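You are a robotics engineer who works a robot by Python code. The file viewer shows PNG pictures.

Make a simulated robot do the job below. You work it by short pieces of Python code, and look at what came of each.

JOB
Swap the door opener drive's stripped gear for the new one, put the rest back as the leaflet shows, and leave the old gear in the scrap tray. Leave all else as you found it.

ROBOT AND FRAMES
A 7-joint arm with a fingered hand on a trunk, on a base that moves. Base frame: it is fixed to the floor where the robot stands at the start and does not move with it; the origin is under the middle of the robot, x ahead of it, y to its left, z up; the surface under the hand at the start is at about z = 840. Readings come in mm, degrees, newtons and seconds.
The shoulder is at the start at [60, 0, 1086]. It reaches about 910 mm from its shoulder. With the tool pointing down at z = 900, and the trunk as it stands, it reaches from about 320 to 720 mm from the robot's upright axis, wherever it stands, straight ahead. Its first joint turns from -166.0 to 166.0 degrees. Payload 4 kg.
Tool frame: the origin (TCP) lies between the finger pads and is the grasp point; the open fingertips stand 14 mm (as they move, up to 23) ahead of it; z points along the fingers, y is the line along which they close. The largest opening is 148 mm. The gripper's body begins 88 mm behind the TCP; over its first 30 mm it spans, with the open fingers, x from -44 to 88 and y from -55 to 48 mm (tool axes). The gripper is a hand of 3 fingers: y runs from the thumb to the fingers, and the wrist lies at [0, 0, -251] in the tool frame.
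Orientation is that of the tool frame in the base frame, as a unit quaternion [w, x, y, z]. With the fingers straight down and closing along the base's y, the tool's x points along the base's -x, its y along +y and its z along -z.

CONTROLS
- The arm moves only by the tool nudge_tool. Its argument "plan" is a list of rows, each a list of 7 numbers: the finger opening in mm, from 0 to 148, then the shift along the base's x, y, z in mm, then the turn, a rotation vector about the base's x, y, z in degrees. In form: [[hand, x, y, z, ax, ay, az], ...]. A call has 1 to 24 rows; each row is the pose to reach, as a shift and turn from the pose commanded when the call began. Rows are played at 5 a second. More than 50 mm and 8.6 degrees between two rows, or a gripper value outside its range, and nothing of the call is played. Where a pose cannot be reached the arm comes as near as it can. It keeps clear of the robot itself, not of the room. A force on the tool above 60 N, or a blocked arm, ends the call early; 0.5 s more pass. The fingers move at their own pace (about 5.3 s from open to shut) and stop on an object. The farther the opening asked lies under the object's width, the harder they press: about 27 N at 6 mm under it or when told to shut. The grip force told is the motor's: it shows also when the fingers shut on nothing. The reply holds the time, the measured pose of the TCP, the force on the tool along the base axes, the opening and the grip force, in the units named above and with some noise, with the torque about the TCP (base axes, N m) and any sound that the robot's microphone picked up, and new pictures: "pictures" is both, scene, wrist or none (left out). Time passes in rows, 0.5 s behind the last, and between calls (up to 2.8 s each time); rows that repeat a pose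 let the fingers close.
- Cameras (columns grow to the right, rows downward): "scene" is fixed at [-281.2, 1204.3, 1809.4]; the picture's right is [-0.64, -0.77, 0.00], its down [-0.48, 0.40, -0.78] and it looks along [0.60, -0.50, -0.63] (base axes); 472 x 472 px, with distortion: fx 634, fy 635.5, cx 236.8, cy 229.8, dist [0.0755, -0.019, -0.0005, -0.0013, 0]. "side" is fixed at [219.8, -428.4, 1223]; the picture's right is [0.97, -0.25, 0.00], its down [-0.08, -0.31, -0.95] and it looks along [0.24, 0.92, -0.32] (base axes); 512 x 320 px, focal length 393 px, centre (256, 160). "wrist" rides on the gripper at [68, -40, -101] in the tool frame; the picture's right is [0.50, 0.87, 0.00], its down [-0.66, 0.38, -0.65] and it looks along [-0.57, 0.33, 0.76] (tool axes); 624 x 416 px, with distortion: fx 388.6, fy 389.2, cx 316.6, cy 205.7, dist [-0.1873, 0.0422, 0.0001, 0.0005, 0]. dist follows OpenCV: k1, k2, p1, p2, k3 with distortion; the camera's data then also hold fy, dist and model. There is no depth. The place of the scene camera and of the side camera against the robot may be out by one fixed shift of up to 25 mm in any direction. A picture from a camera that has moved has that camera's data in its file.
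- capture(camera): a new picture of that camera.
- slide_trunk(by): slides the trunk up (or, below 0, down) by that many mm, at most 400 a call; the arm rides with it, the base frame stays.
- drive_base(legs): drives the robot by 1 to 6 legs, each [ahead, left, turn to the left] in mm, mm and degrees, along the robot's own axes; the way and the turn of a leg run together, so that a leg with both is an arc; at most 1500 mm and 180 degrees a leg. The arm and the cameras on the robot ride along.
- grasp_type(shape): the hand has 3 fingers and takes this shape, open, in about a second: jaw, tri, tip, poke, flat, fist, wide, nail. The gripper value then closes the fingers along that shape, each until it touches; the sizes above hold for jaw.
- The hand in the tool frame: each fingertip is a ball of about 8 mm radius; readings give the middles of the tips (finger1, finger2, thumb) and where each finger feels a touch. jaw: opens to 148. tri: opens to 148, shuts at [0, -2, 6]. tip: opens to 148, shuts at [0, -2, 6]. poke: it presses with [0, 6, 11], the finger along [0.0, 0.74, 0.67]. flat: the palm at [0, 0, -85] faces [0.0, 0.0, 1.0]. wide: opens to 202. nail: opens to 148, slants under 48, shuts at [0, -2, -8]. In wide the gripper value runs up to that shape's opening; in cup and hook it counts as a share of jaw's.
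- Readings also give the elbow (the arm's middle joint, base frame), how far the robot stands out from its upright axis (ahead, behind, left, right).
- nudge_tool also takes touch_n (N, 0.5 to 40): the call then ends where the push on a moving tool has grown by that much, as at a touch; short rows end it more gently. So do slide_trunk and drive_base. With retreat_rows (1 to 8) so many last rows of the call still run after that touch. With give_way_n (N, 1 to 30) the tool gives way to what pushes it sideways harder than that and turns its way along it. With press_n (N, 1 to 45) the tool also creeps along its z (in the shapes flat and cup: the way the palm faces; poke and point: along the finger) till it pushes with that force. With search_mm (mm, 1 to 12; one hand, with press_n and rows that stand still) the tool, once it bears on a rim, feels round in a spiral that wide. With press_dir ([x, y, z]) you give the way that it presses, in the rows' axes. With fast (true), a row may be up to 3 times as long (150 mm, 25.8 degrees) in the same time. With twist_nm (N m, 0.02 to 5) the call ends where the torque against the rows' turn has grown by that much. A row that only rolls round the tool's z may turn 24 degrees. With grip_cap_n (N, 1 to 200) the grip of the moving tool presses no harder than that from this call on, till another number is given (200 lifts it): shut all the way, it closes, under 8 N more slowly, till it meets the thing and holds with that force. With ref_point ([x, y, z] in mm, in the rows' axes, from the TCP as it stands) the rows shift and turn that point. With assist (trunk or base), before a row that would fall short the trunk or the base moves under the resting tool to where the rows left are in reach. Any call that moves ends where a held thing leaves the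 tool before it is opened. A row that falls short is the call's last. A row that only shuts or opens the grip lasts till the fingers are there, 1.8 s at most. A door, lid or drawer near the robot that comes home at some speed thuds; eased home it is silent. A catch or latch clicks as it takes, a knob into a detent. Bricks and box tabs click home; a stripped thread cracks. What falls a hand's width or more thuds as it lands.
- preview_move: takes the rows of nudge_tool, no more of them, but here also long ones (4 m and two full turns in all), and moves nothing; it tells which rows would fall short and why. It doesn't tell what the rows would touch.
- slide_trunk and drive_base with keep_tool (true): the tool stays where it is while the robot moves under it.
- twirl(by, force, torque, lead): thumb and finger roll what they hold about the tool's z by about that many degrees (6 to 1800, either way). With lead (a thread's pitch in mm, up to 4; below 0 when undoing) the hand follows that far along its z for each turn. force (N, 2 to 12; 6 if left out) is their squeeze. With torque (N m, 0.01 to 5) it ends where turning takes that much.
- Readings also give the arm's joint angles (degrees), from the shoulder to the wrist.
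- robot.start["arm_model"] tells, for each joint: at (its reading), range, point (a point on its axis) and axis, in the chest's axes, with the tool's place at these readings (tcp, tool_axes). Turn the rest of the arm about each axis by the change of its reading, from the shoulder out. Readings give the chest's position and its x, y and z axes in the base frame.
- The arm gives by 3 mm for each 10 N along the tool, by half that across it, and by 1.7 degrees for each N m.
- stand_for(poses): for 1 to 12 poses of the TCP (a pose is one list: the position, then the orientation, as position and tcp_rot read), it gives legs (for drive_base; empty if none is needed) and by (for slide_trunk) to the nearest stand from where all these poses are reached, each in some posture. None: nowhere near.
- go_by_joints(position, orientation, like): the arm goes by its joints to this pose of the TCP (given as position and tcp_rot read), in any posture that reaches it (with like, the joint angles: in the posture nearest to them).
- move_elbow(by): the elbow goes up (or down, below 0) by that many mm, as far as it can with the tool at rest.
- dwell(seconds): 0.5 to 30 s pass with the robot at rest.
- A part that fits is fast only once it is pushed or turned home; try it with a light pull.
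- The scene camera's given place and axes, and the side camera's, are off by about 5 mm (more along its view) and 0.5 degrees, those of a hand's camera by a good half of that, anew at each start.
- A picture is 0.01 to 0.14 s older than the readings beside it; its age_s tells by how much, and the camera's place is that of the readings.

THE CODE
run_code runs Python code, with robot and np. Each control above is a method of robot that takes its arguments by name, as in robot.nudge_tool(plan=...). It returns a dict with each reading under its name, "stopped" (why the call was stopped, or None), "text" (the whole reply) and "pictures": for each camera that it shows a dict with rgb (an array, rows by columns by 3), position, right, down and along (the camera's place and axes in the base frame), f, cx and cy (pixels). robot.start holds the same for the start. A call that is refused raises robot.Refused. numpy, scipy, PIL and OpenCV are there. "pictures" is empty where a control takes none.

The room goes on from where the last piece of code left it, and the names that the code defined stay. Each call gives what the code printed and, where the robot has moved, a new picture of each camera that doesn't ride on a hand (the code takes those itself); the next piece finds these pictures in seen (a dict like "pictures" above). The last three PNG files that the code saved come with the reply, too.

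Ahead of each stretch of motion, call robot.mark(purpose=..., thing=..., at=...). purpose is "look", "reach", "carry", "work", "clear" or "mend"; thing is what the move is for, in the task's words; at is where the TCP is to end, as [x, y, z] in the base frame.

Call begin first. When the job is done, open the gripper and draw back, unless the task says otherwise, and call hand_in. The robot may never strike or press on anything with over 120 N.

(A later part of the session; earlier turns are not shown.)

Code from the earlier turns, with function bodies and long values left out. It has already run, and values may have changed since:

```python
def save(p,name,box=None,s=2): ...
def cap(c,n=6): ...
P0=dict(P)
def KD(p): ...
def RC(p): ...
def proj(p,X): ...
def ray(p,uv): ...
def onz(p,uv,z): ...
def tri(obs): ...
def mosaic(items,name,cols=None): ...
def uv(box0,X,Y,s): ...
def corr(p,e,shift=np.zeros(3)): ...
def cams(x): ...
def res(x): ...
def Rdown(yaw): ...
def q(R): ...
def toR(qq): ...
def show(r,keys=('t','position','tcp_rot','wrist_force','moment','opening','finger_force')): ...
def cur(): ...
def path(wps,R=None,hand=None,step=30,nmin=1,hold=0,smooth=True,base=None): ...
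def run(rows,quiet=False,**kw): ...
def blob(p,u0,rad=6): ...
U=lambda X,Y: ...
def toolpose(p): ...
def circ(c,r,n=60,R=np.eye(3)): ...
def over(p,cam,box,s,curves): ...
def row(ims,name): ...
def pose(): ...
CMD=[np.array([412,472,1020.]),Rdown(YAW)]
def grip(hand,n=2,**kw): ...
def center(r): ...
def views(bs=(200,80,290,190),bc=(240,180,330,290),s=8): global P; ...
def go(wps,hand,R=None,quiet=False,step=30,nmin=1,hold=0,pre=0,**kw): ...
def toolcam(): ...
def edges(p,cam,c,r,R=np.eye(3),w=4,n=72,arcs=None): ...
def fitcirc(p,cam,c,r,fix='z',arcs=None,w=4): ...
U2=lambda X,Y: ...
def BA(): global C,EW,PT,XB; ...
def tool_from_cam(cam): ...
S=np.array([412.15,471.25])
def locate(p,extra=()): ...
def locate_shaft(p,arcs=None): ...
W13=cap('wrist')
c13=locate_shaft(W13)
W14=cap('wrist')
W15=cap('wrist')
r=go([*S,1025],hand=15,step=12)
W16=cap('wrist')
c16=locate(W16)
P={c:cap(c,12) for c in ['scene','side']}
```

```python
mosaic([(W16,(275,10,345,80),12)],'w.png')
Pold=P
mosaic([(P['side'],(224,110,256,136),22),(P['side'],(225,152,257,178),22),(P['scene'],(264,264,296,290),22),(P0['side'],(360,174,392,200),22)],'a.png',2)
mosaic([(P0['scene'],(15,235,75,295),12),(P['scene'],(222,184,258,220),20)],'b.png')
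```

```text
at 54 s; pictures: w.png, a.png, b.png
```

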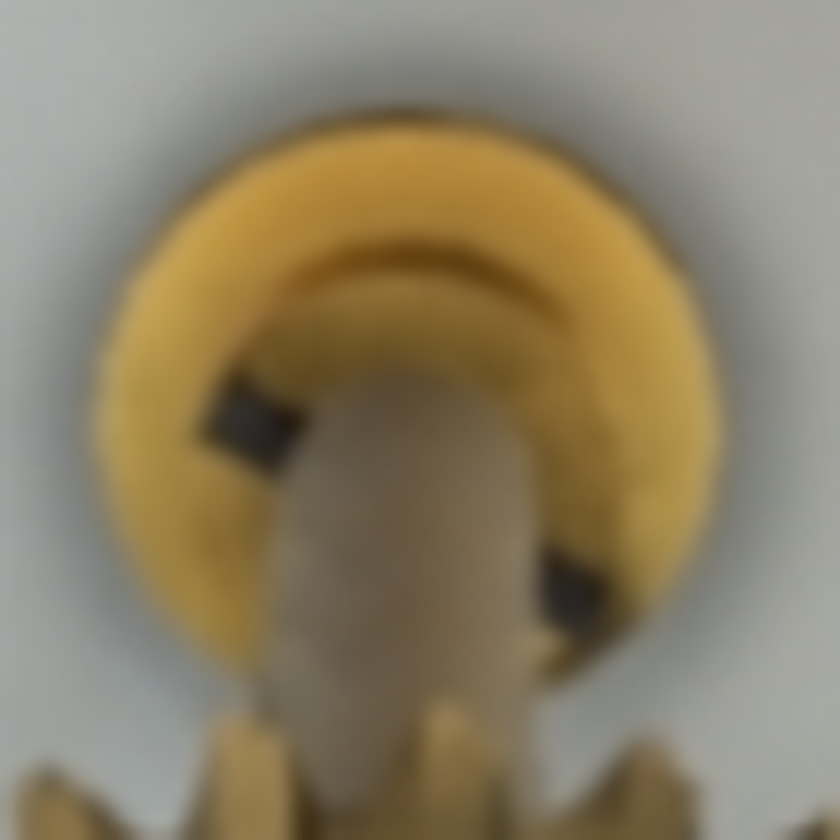

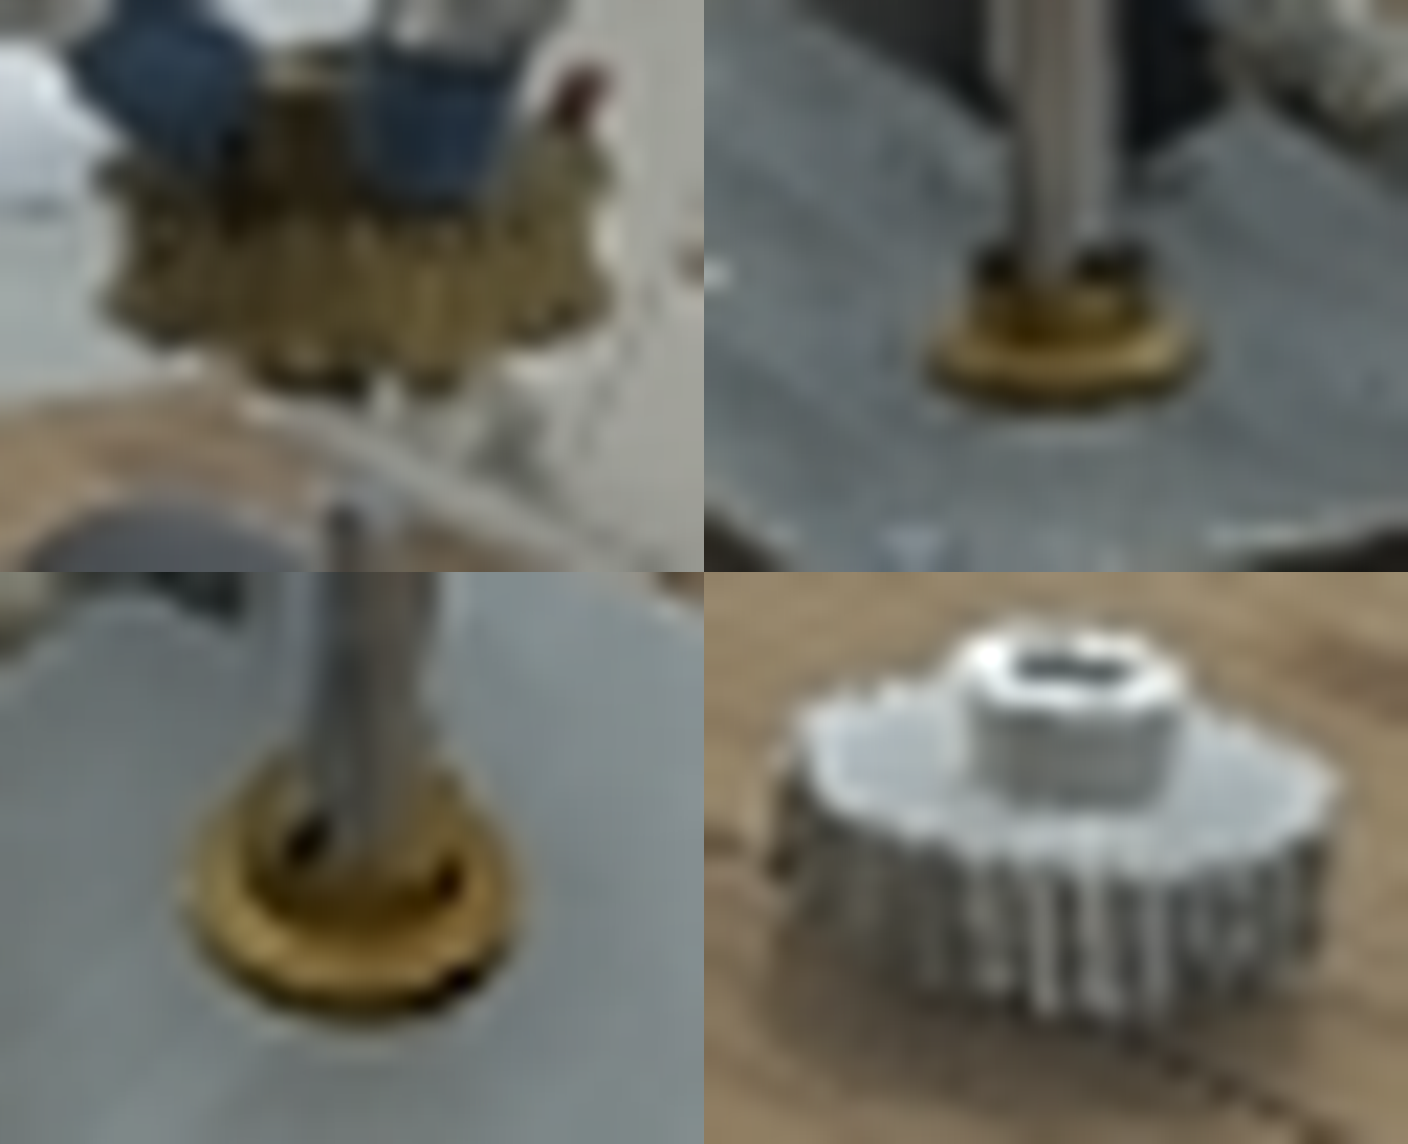

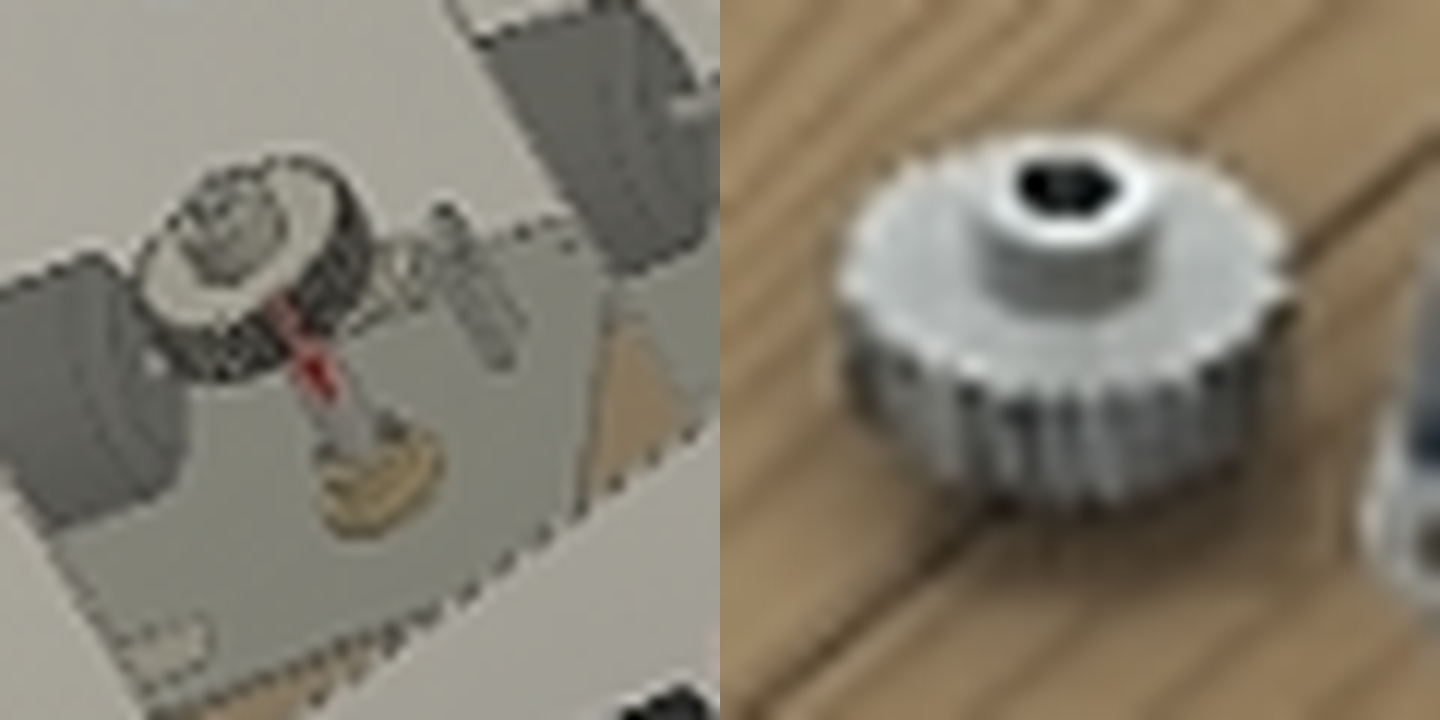

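```python
for z in [891,894,897]:
    a=onz(c16,uv((275,10),222,405,12),z); b=onz(c16,uv((275,10),600,612,12),z); print(z,(a+b)/2,np.linalg.norm(a-b),np.degrees(np.arctan2(*(b-a)[1::-1])))
robot.mark(purpose='carry',thing='old stripped gear',at=[530,107,881])
r=go([[430,420,1025],[520,140,990],[530,107,930],[530,107,892]],hand=15,step=35,quiet=True)
r=go([530,107,872],hand=15,step=3,touch_n=2.5); print(center(r),pose()[0])
W17=cap('wrist'); save(W17,'w.png',s=2)
views((300,170,420,290),(300,130,420,250),6)
```

```text
891 [412.55 472.33 891.  ] 21.69911969428938 103.95203600546556
894 [411.78 471.66 894.  ] 21.417432782050355 103.95203600546553
897 [411.01 470.99 897.  ] 21.135745869811277 103.95203600546554
t: 60.0
position: [528.9, 109.8, 881.6]
tcp_rot: [0.002, -0.122, 0.993, -0.002]
wrist_force: [-0.3, -0.4, 1.4]
moment: [-0.02, 0.01, 0.01]
opening: 25.6
finger_force: 27.4
fingertips: [[13.6, 6.9, 3.5], [-13.9, 7.6, 3.7], [0.6, -17.1, 3.9]]
touch: [[9.7, 6.7, 4.5], [-10.9, 4.8, 3.5], [1.4, -12.8, 4.2]]
joint angles: [13.8, 41.4, -9.7, 104.4, 11.0, 34.9, -120.1]
joints allow a turn about the tool's z of: [330.0, -110.0]
trunk travel left (down, up): [-582.0, 8.0]
stopped in row 6: the force on the tool changed by as much as was asked; the commanded pose now lies on the row's line, as far along as the tool got
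STOPPED stopped in row 6: the force on the tool changed by as much as was asked; the commanded pose now lies on the row's line, as far along as the tool got
(array([-0.36, -1.06,  3.7 ]), np.float64(16.070426407533354), array([529.52, 108.85, 877.91])) [529.75 109.83 881.09]
at 60 s; pictures: scene, side, w.png, a.png
```

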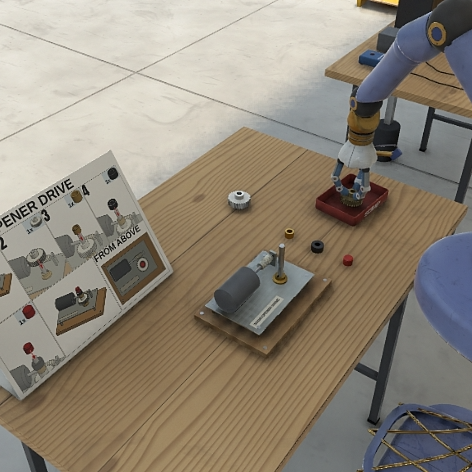

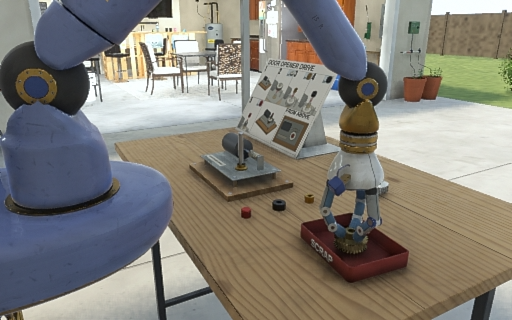

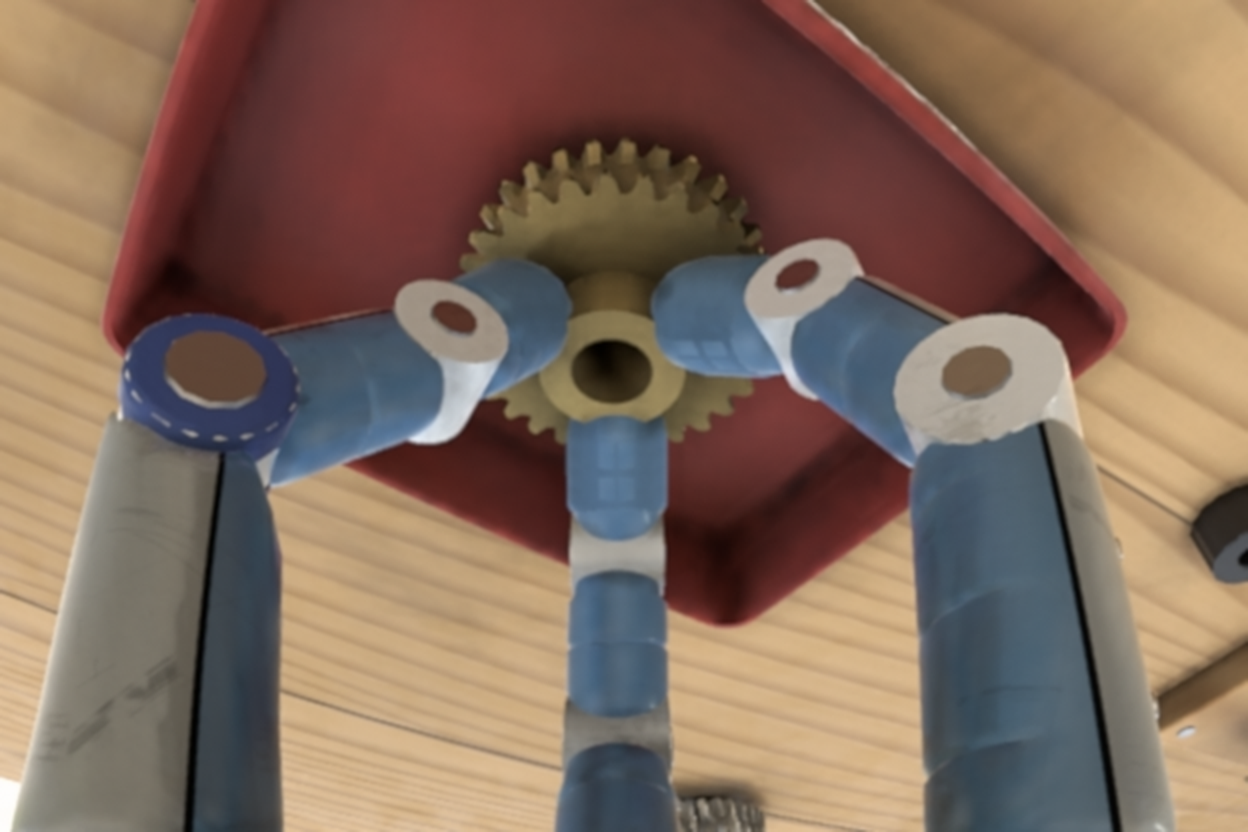

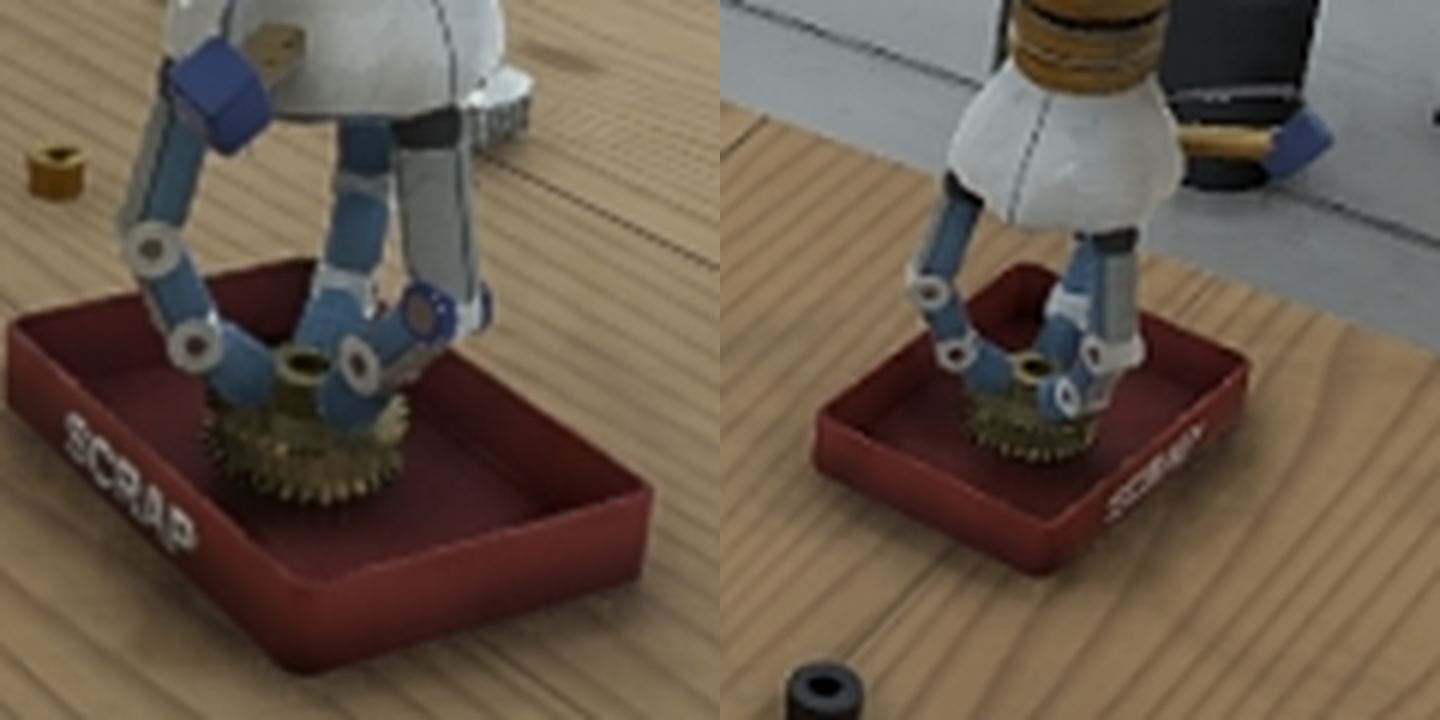

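```python
robot.mark(purpose='clear',thing='old stripped gear',at=[530,107,881])
r=grip(40,2,quiet=True); print(r['opening'],CMD[0],r['position'],r['wrist_force'],r['fingertips'],r.get('touch'))
CMD[0]=np.array([529.6,109.3,880.8])
G=PT['new'][:2]
rows=path([[530,109,935],[*G,935],[*G,877]],hand=40,base=tuple(CMD))
print(robot.preview_move(plan=rows)['text'])
rows=path([[530,109,935],[*(G+[4,1]),935],[*(G+[4,1]),877]],hand=40,base=tuple(CMD))
print(robot.preview_move(plan=rows)['text'])
save(cap('wrist'),'w.png',s=1.5)
```

```text
35.7 [530.   107.   881.18] [529.1, 109.6, 881.2] [0.3, -0.3, -0.8] [[14.2, 8.2, 1.3], [-12.9, 7.5, 0.7], [1.0, -18.4, 1.8]] [[9.0, 5.7, 1.3], [-8.7, 4.8, 1.6], [-0.2, -13.7, 2.2]]
every row is in reach
fingertips at the last pose, as now bent (base frame): [[696.0, 334.0, 876.0], [723.0, 340.0, 876.0], [716.0, 311.0, 875.0]]
every row is in reach
fingertips at the last pose, as now bent (base frame): [[699.0, 335.0, 875.0], [728.0, 342.0, 875.0], [720.0, 311.0, 874.0]]
at 62 s; pictures: scene, side, w.png
```

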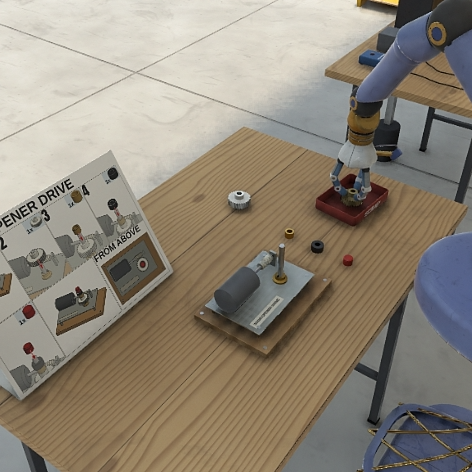

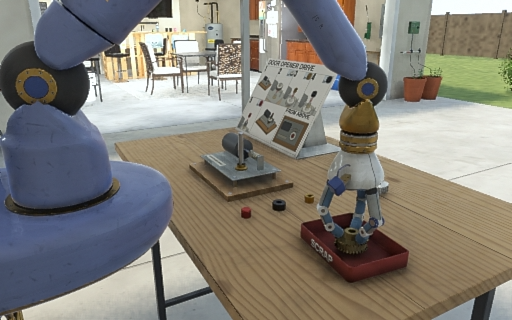

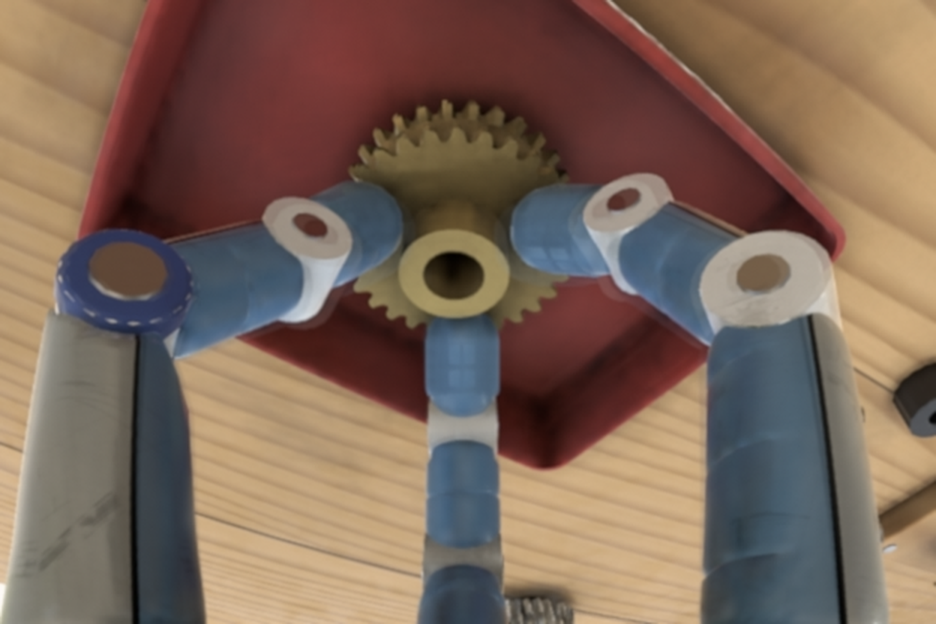

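```python
robot.mark(purpose='reach',thing='new gear',at=[*G,877])
r=go([[530,109,930],[G[0]-12,G[1]-12,925],[G[0]-1,G[1],895]],hand=40,step=28)
W18=cap('wrist'); c18=corr(W18,EW); print(pose()[0]); save(W18,'w.png',s=2)
for z in [873,875]: print(fitcirc(W18,c18,[*G,z],12.1),fitcirc(W18,c18,[*G,z],6.6))
views((330,130,450,270),(190,110,310,250),6)
```

```text
t: 65.8
position: [709.3, 330.8, 895.4]
tcp_rot: [0.001, -0.122, 0.993, -0.002]
wrist_force: [0.5, -0.3, -0.7]
moment: [-0.02, -0.01, 0.01]
opening: 39.0
finger_force: 0.1
fingertips: [[24.8, 14.4, 6.5], [-23.9, 14.7, 6.3], [0.5, -28.5, 5.9]]
joint angles: [-2.1, 77.7, -7.9, 25.6, 7.7, 76.9, -91.4]
joints allow a turn about the tool's z of: [270.0, -80.0]
trunk travel left (down, up): [-582.0, 8.0]
[710.4  331.1  894.53]
(array([711.64, 331.81, 873.  ]), 12.24, 72, 0.036) (array([711.67, 331.86, 873.  ]), 6.7, 72, 0.003)
(array([710.65, 330.94, 875.  ]), 12.04, 72, 0.037) (array([710.68, 330.99, 875.  ]), 6.59, 72, 0.002)
at 66 s; pictures: scene, side, w.png, a.png
```

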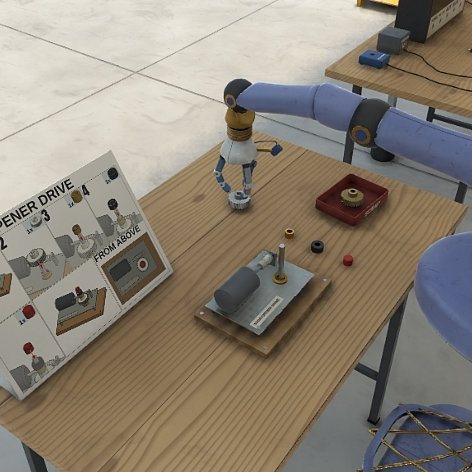

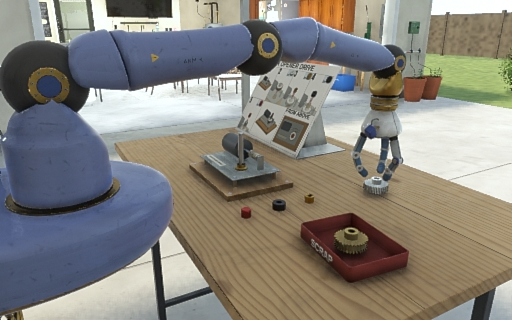

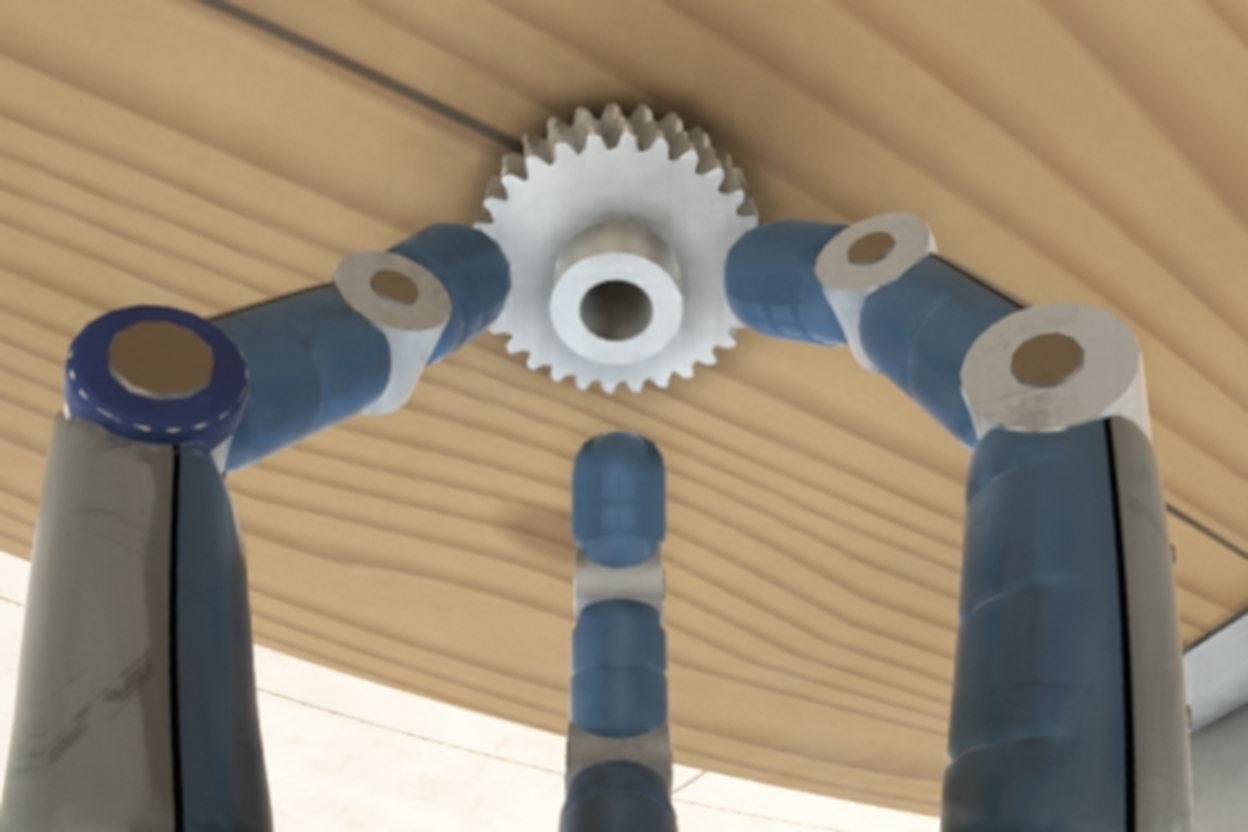

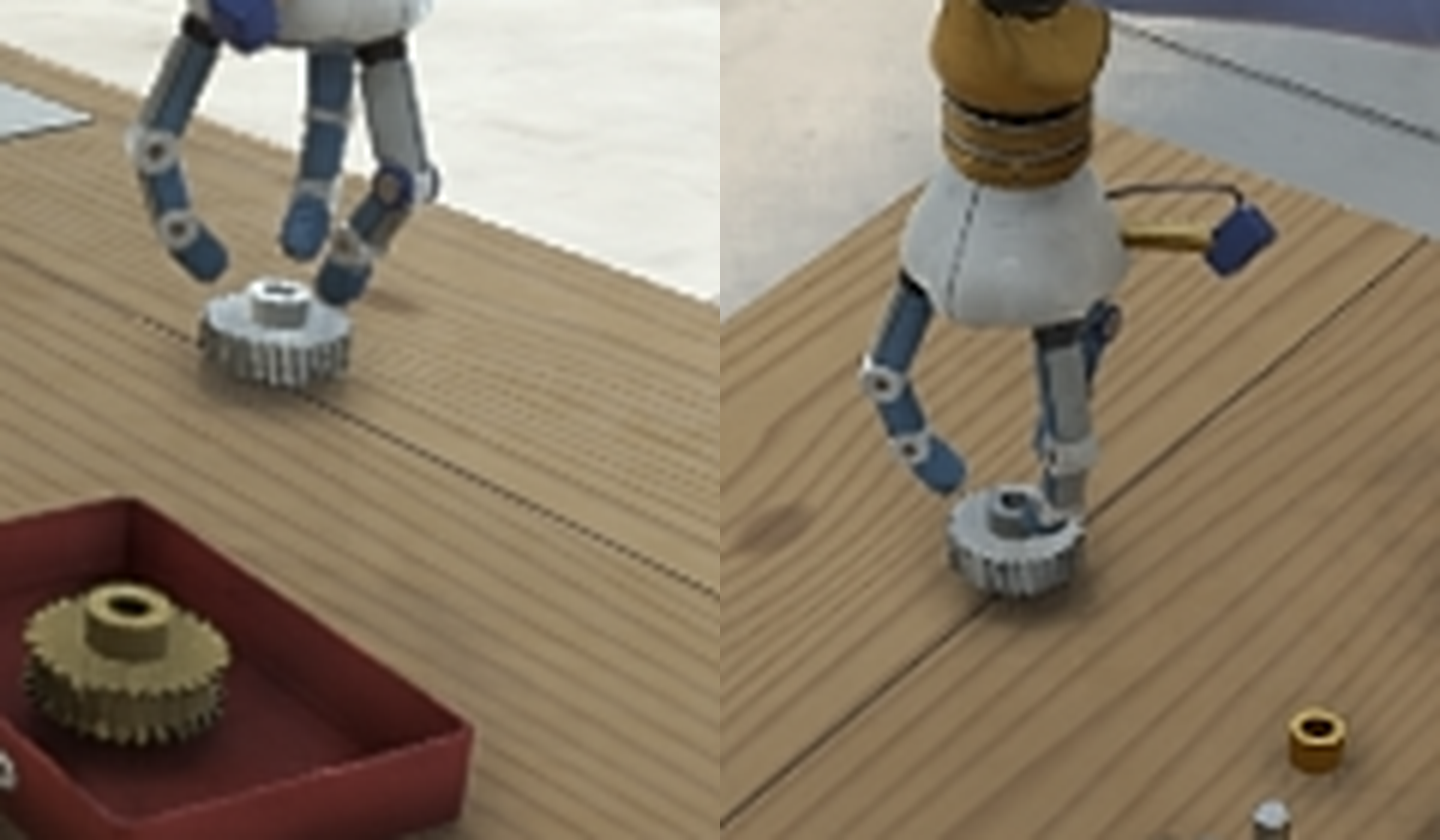

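```python
CMD[0]=np.array([710.4,331.1,894.6]); G=np.array([710.8,331.05])
r=go([*G,877],hand=34,step=8,quiet=True); print(r['position'],r['wrist_force'])
W19=cap('wrist'); TC=toolcam()
print('hub in tool',fitcirc(W19,TC,[0,0,2],12.08,fix='r'),fitcirc(W19,TC,[0,0,2],6.6,fix='r'))
```

```text
[710.8, 331.3, 878.7] [-1.0, -0.3, 3.2]
hub in tool (array([-0.16, -0.5 ,  3.23]), 12.08, 72, 0.036) (array([-0.28, -0.44,  3.42]), 6.6, 72, 0.029)
at 67 s; pictures: scene, side
```

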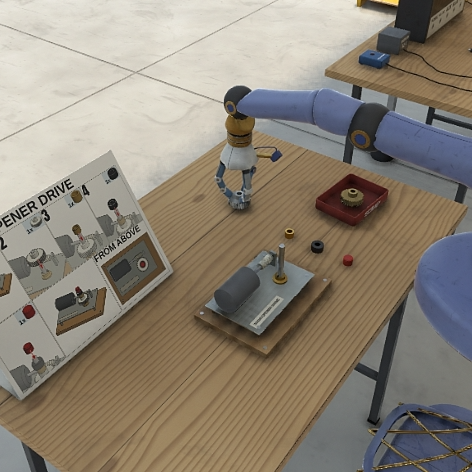

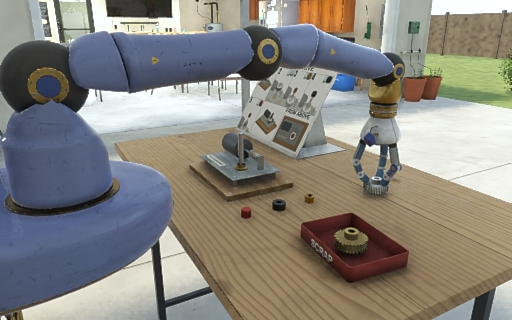

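```python
r=grip(15,3); print(center(r))
W20=cap('wrist')
print('hub in tool',fitcirc(W20,TC,[0,0,3],6.6,fix='r'),'old',fitcirc(W16,TC,[0,0,3],6.6,fix='r'))
mosaic([(W19,(200,50,420,300),3),(W20,(200,50,420,300),3)],'w.png')
```

```text
t: 68.1
position: [711.2, 330.6, 878.0]
tcp_rot: [0.002, -0.122, 0.993, -0.003]
wrist_force: [-0.1, -1.4, 2.5]
mean force: [-0.1, -0.45, 4.14]
moment: [-0.03, 0.02, 0.03]
opening: 21.9
finger_force: 27.2
fingertips: [[13.4, 10.5, 5.0], [-14.2, 7.7, 3.8], [-0.2, -16.0, 5.6]]
touch: [[10.1, 7.1, 5.7], [-9.6, 4.3, 3.7], [0.0, -12.4, 5.8]]
joint angles: [-2.0, 79.6, -7.8, 24.7, 7.6, 75.8, -91.4]
joints allow a turn about the tool's z of: [270.0, -80.0]
trunk travel left (down, up): [-582.0, 8.0]
(array([0.48, 0.39, 4.8 ]), np.float64(16.403170433203467), array([710.66, 330.83, 873.2 ]))
hub in tool (array([0.36, 0.27, 1.73]), 6.6, 72, 0.036) old (array([ 0.15, -0.86,  1.03]), 6.6, 72, 0.034)
at 68 s; pictures: scene, side, w.png
```

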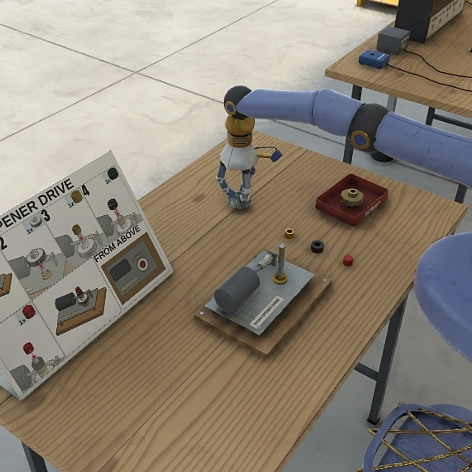

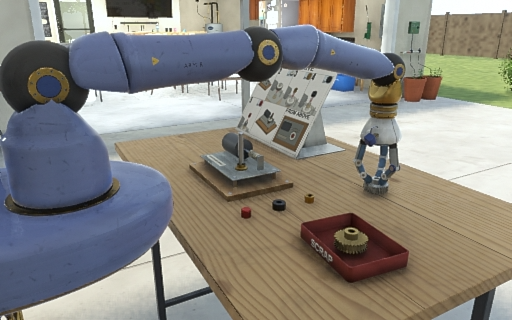

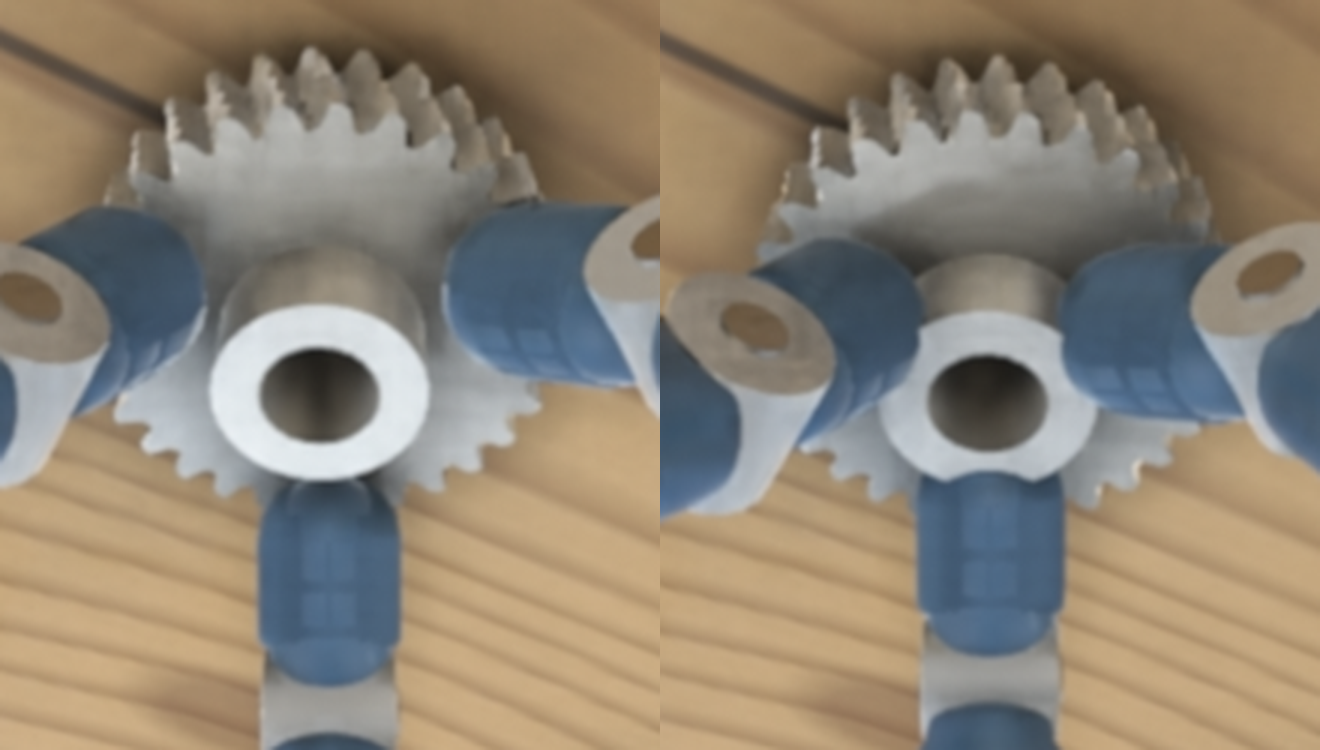

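```python
robot.mark(purpose='carry',thing='new gear',at=[*S,1022])
r=go([[G[0]-6,G[1],925],[480,440,1030],[*S,1030],[*S,1022]],hand=15,step=28); print(center(r))
W21=cap('wrist'); c21=locate(W21); save(W21,'w.png',s=2)
print('hub in tool',fitcirc(W21,TC,[0,0,2],6.6,fix='r'))
P={c:cap(c,16) for c in ['scene','side']}; Pn=P
mosaic([(P['side'],(224,110,256,136),22),(Pold['side'],(224,110,256,136),22),(P['scene'],(266,224,298,252),22),(Pold['scene'],(266,224,298,252),22)],'a.png',2)
```

```text
t: 72.5
position: [413.3, 469.9, 1022.3]
tcp_rot: [0.002, -0.122, 0.993, -0.002]
wrist_force: [0.4, 0.3, 0.0]
moment: [0.06, 0.01, 0.0]
opening: 22.2
finger_force: 27.3
fingertips: [[13.8, 7.9, 4.5], [-14.2, 7.7, 3.8], [-0.2, -16.0, 5.6]]
touch: [[10.0, 7.2, 5.2], [-9.7, 6.3, 5.2], [1.2, -12.7, 4.5]]
joint angles: [-35.8, 25.1, -10.5, 101.9, 5.2, 53.4, -66.9]
joints allow a turn about the tool's z of: [280.0, -160.0]
trunk travel left (down, up): [-582.0, 8.0]
(array([-0.14,  0.02,  4.63]), np.float64(16.01795359382882), array([ 413.46,  469.94, 1017.67]))
located 2 1.59 [ 413.17  469.57 1022.15]
hub in tool (array([0.29, 0.26, 1.51]), 6.6, 72, 0.034)
at 73 s; pictures: scene, side, w.png, a.png
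```

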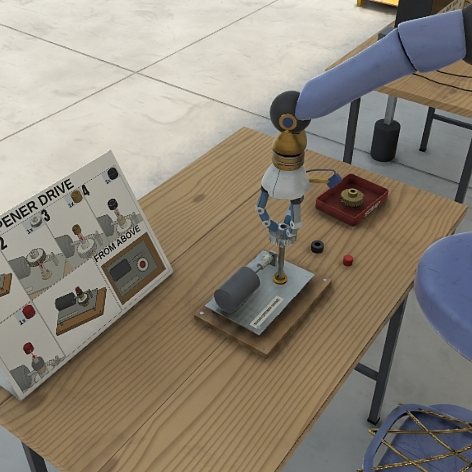

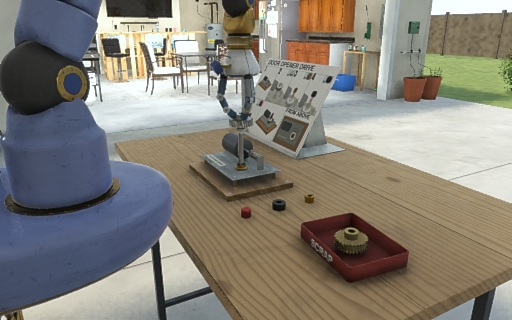

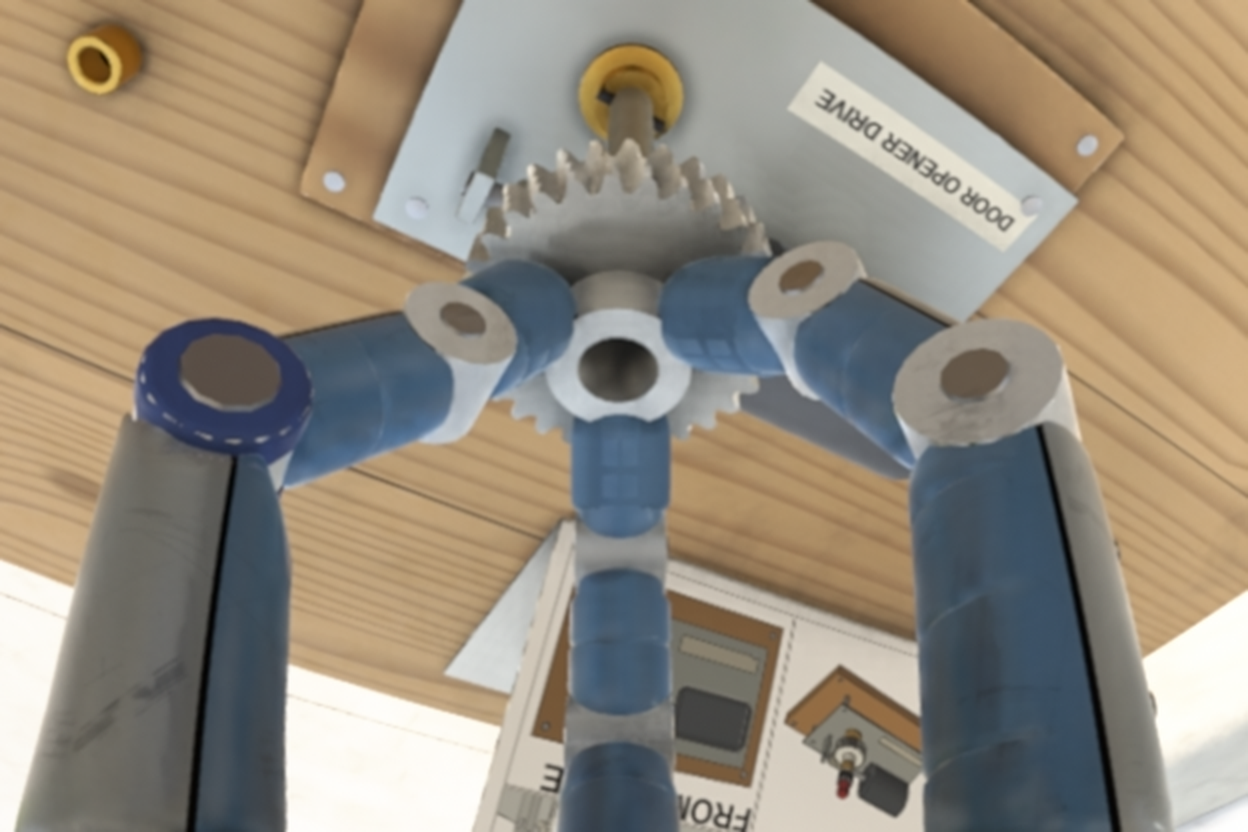

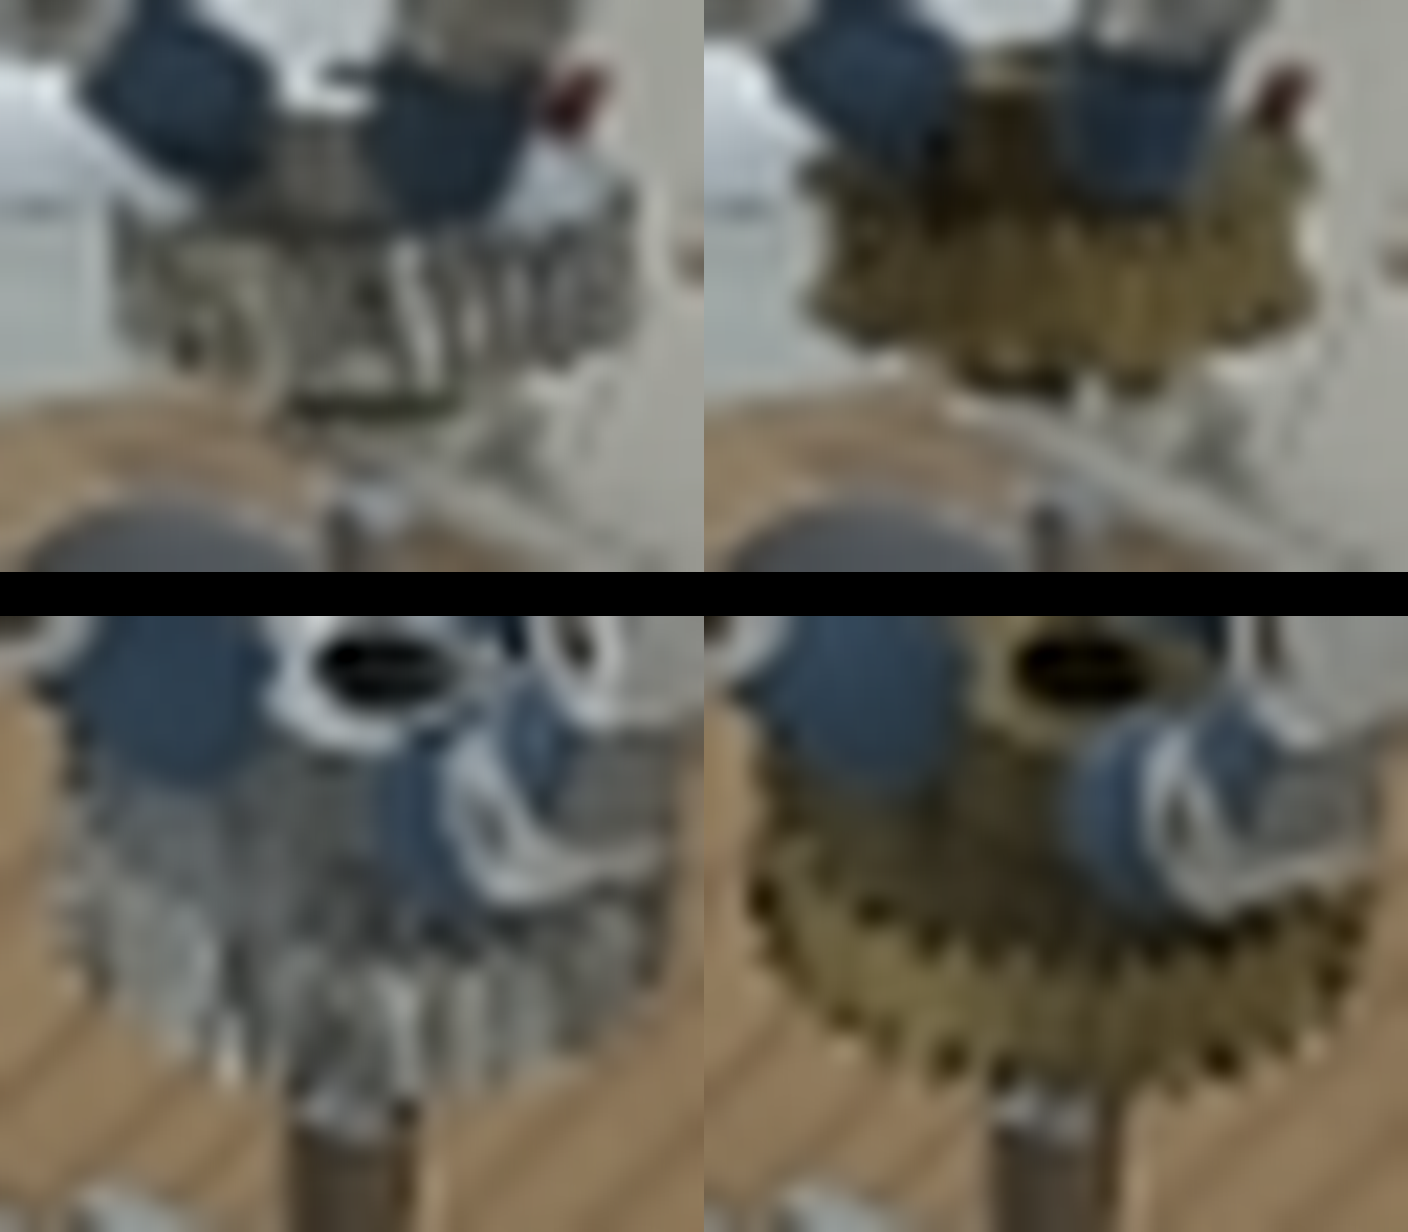

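```python
CMD[0]=np.array([413.2,469.7,1022.2]); CMD[1]=pose()[1]; print((CMD[1]*Rdown(14).inv()).as_rotvec(degrees=True))
robot.mark(purpose='carry',thing='new gear',at=[*S,1022])
YG=-46
r=go([*S,1022],hand=15,R=Rdown(YG)); print(center(r))
W22=cap('wrist'); c22=locate(W22); save(W22,'w.png',s=2)
print('hub in tool',fitcirc(W22,TC,[0,0,2],6.6,fix='r'),pose()[0],(pose()[1]*Rdown(YG).inv()).as_rotvec(degrees=True))
P={c:cap(c,16) for c in ['scene','side']}; Pn2=P
mosaic([(P['side'],(224,110,256,136),22),(Pold['side'],(224,110,256,136),22),(P['scene'],(266,224,298,252),22),(Pn['side'],(224,110,256,136),22)],'a.png',2)
```

```text
[-0.04 -0.05 -0.19]
t: 75.0
position: [411.1, 472.6, 1022.8]
tcp_rot: [0.001, 0.388, 0.922, -0.002]
wrist_force: [-0.8, 0.2, -0.6]
moment: [-0.03, 0.01, 0.0]
opening: 21.9
finger_force: 27.4
fingertips: [[13.8, 8.7, 4.3], [-14.2, 7.7, 3.8], [-0.2, -16.0, 5.6]]
touch: [[10.1, 6.3, 5.6], [-9.5, 5.8, 4.4], [1.4, -11.5, 5.1]]
joint angles: [-44.6, 26.3, -21.4, 101.6, 11.2, 54.4, -11.8]
joints allow a turn about the tool's z of: [220.0, -220.0]
trunk travel left (down, up): [-582.0, 8.0]
(array([0.09, 0.15, 4.57]), np.float64(16.157307108840918), array([ 411.15,  472.75, 1018.23]))
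located 0 0.0 [ 410.77  471.96 1021.48]
hub in tool (array([0.2 , 0.32, 1.48]), 6.6, 72, 0.034) [ 410.77  471.96 1021.48] [-0.14  0.07  0.24]
at 75 s; pictures: scene, side, w.png, a.png
```

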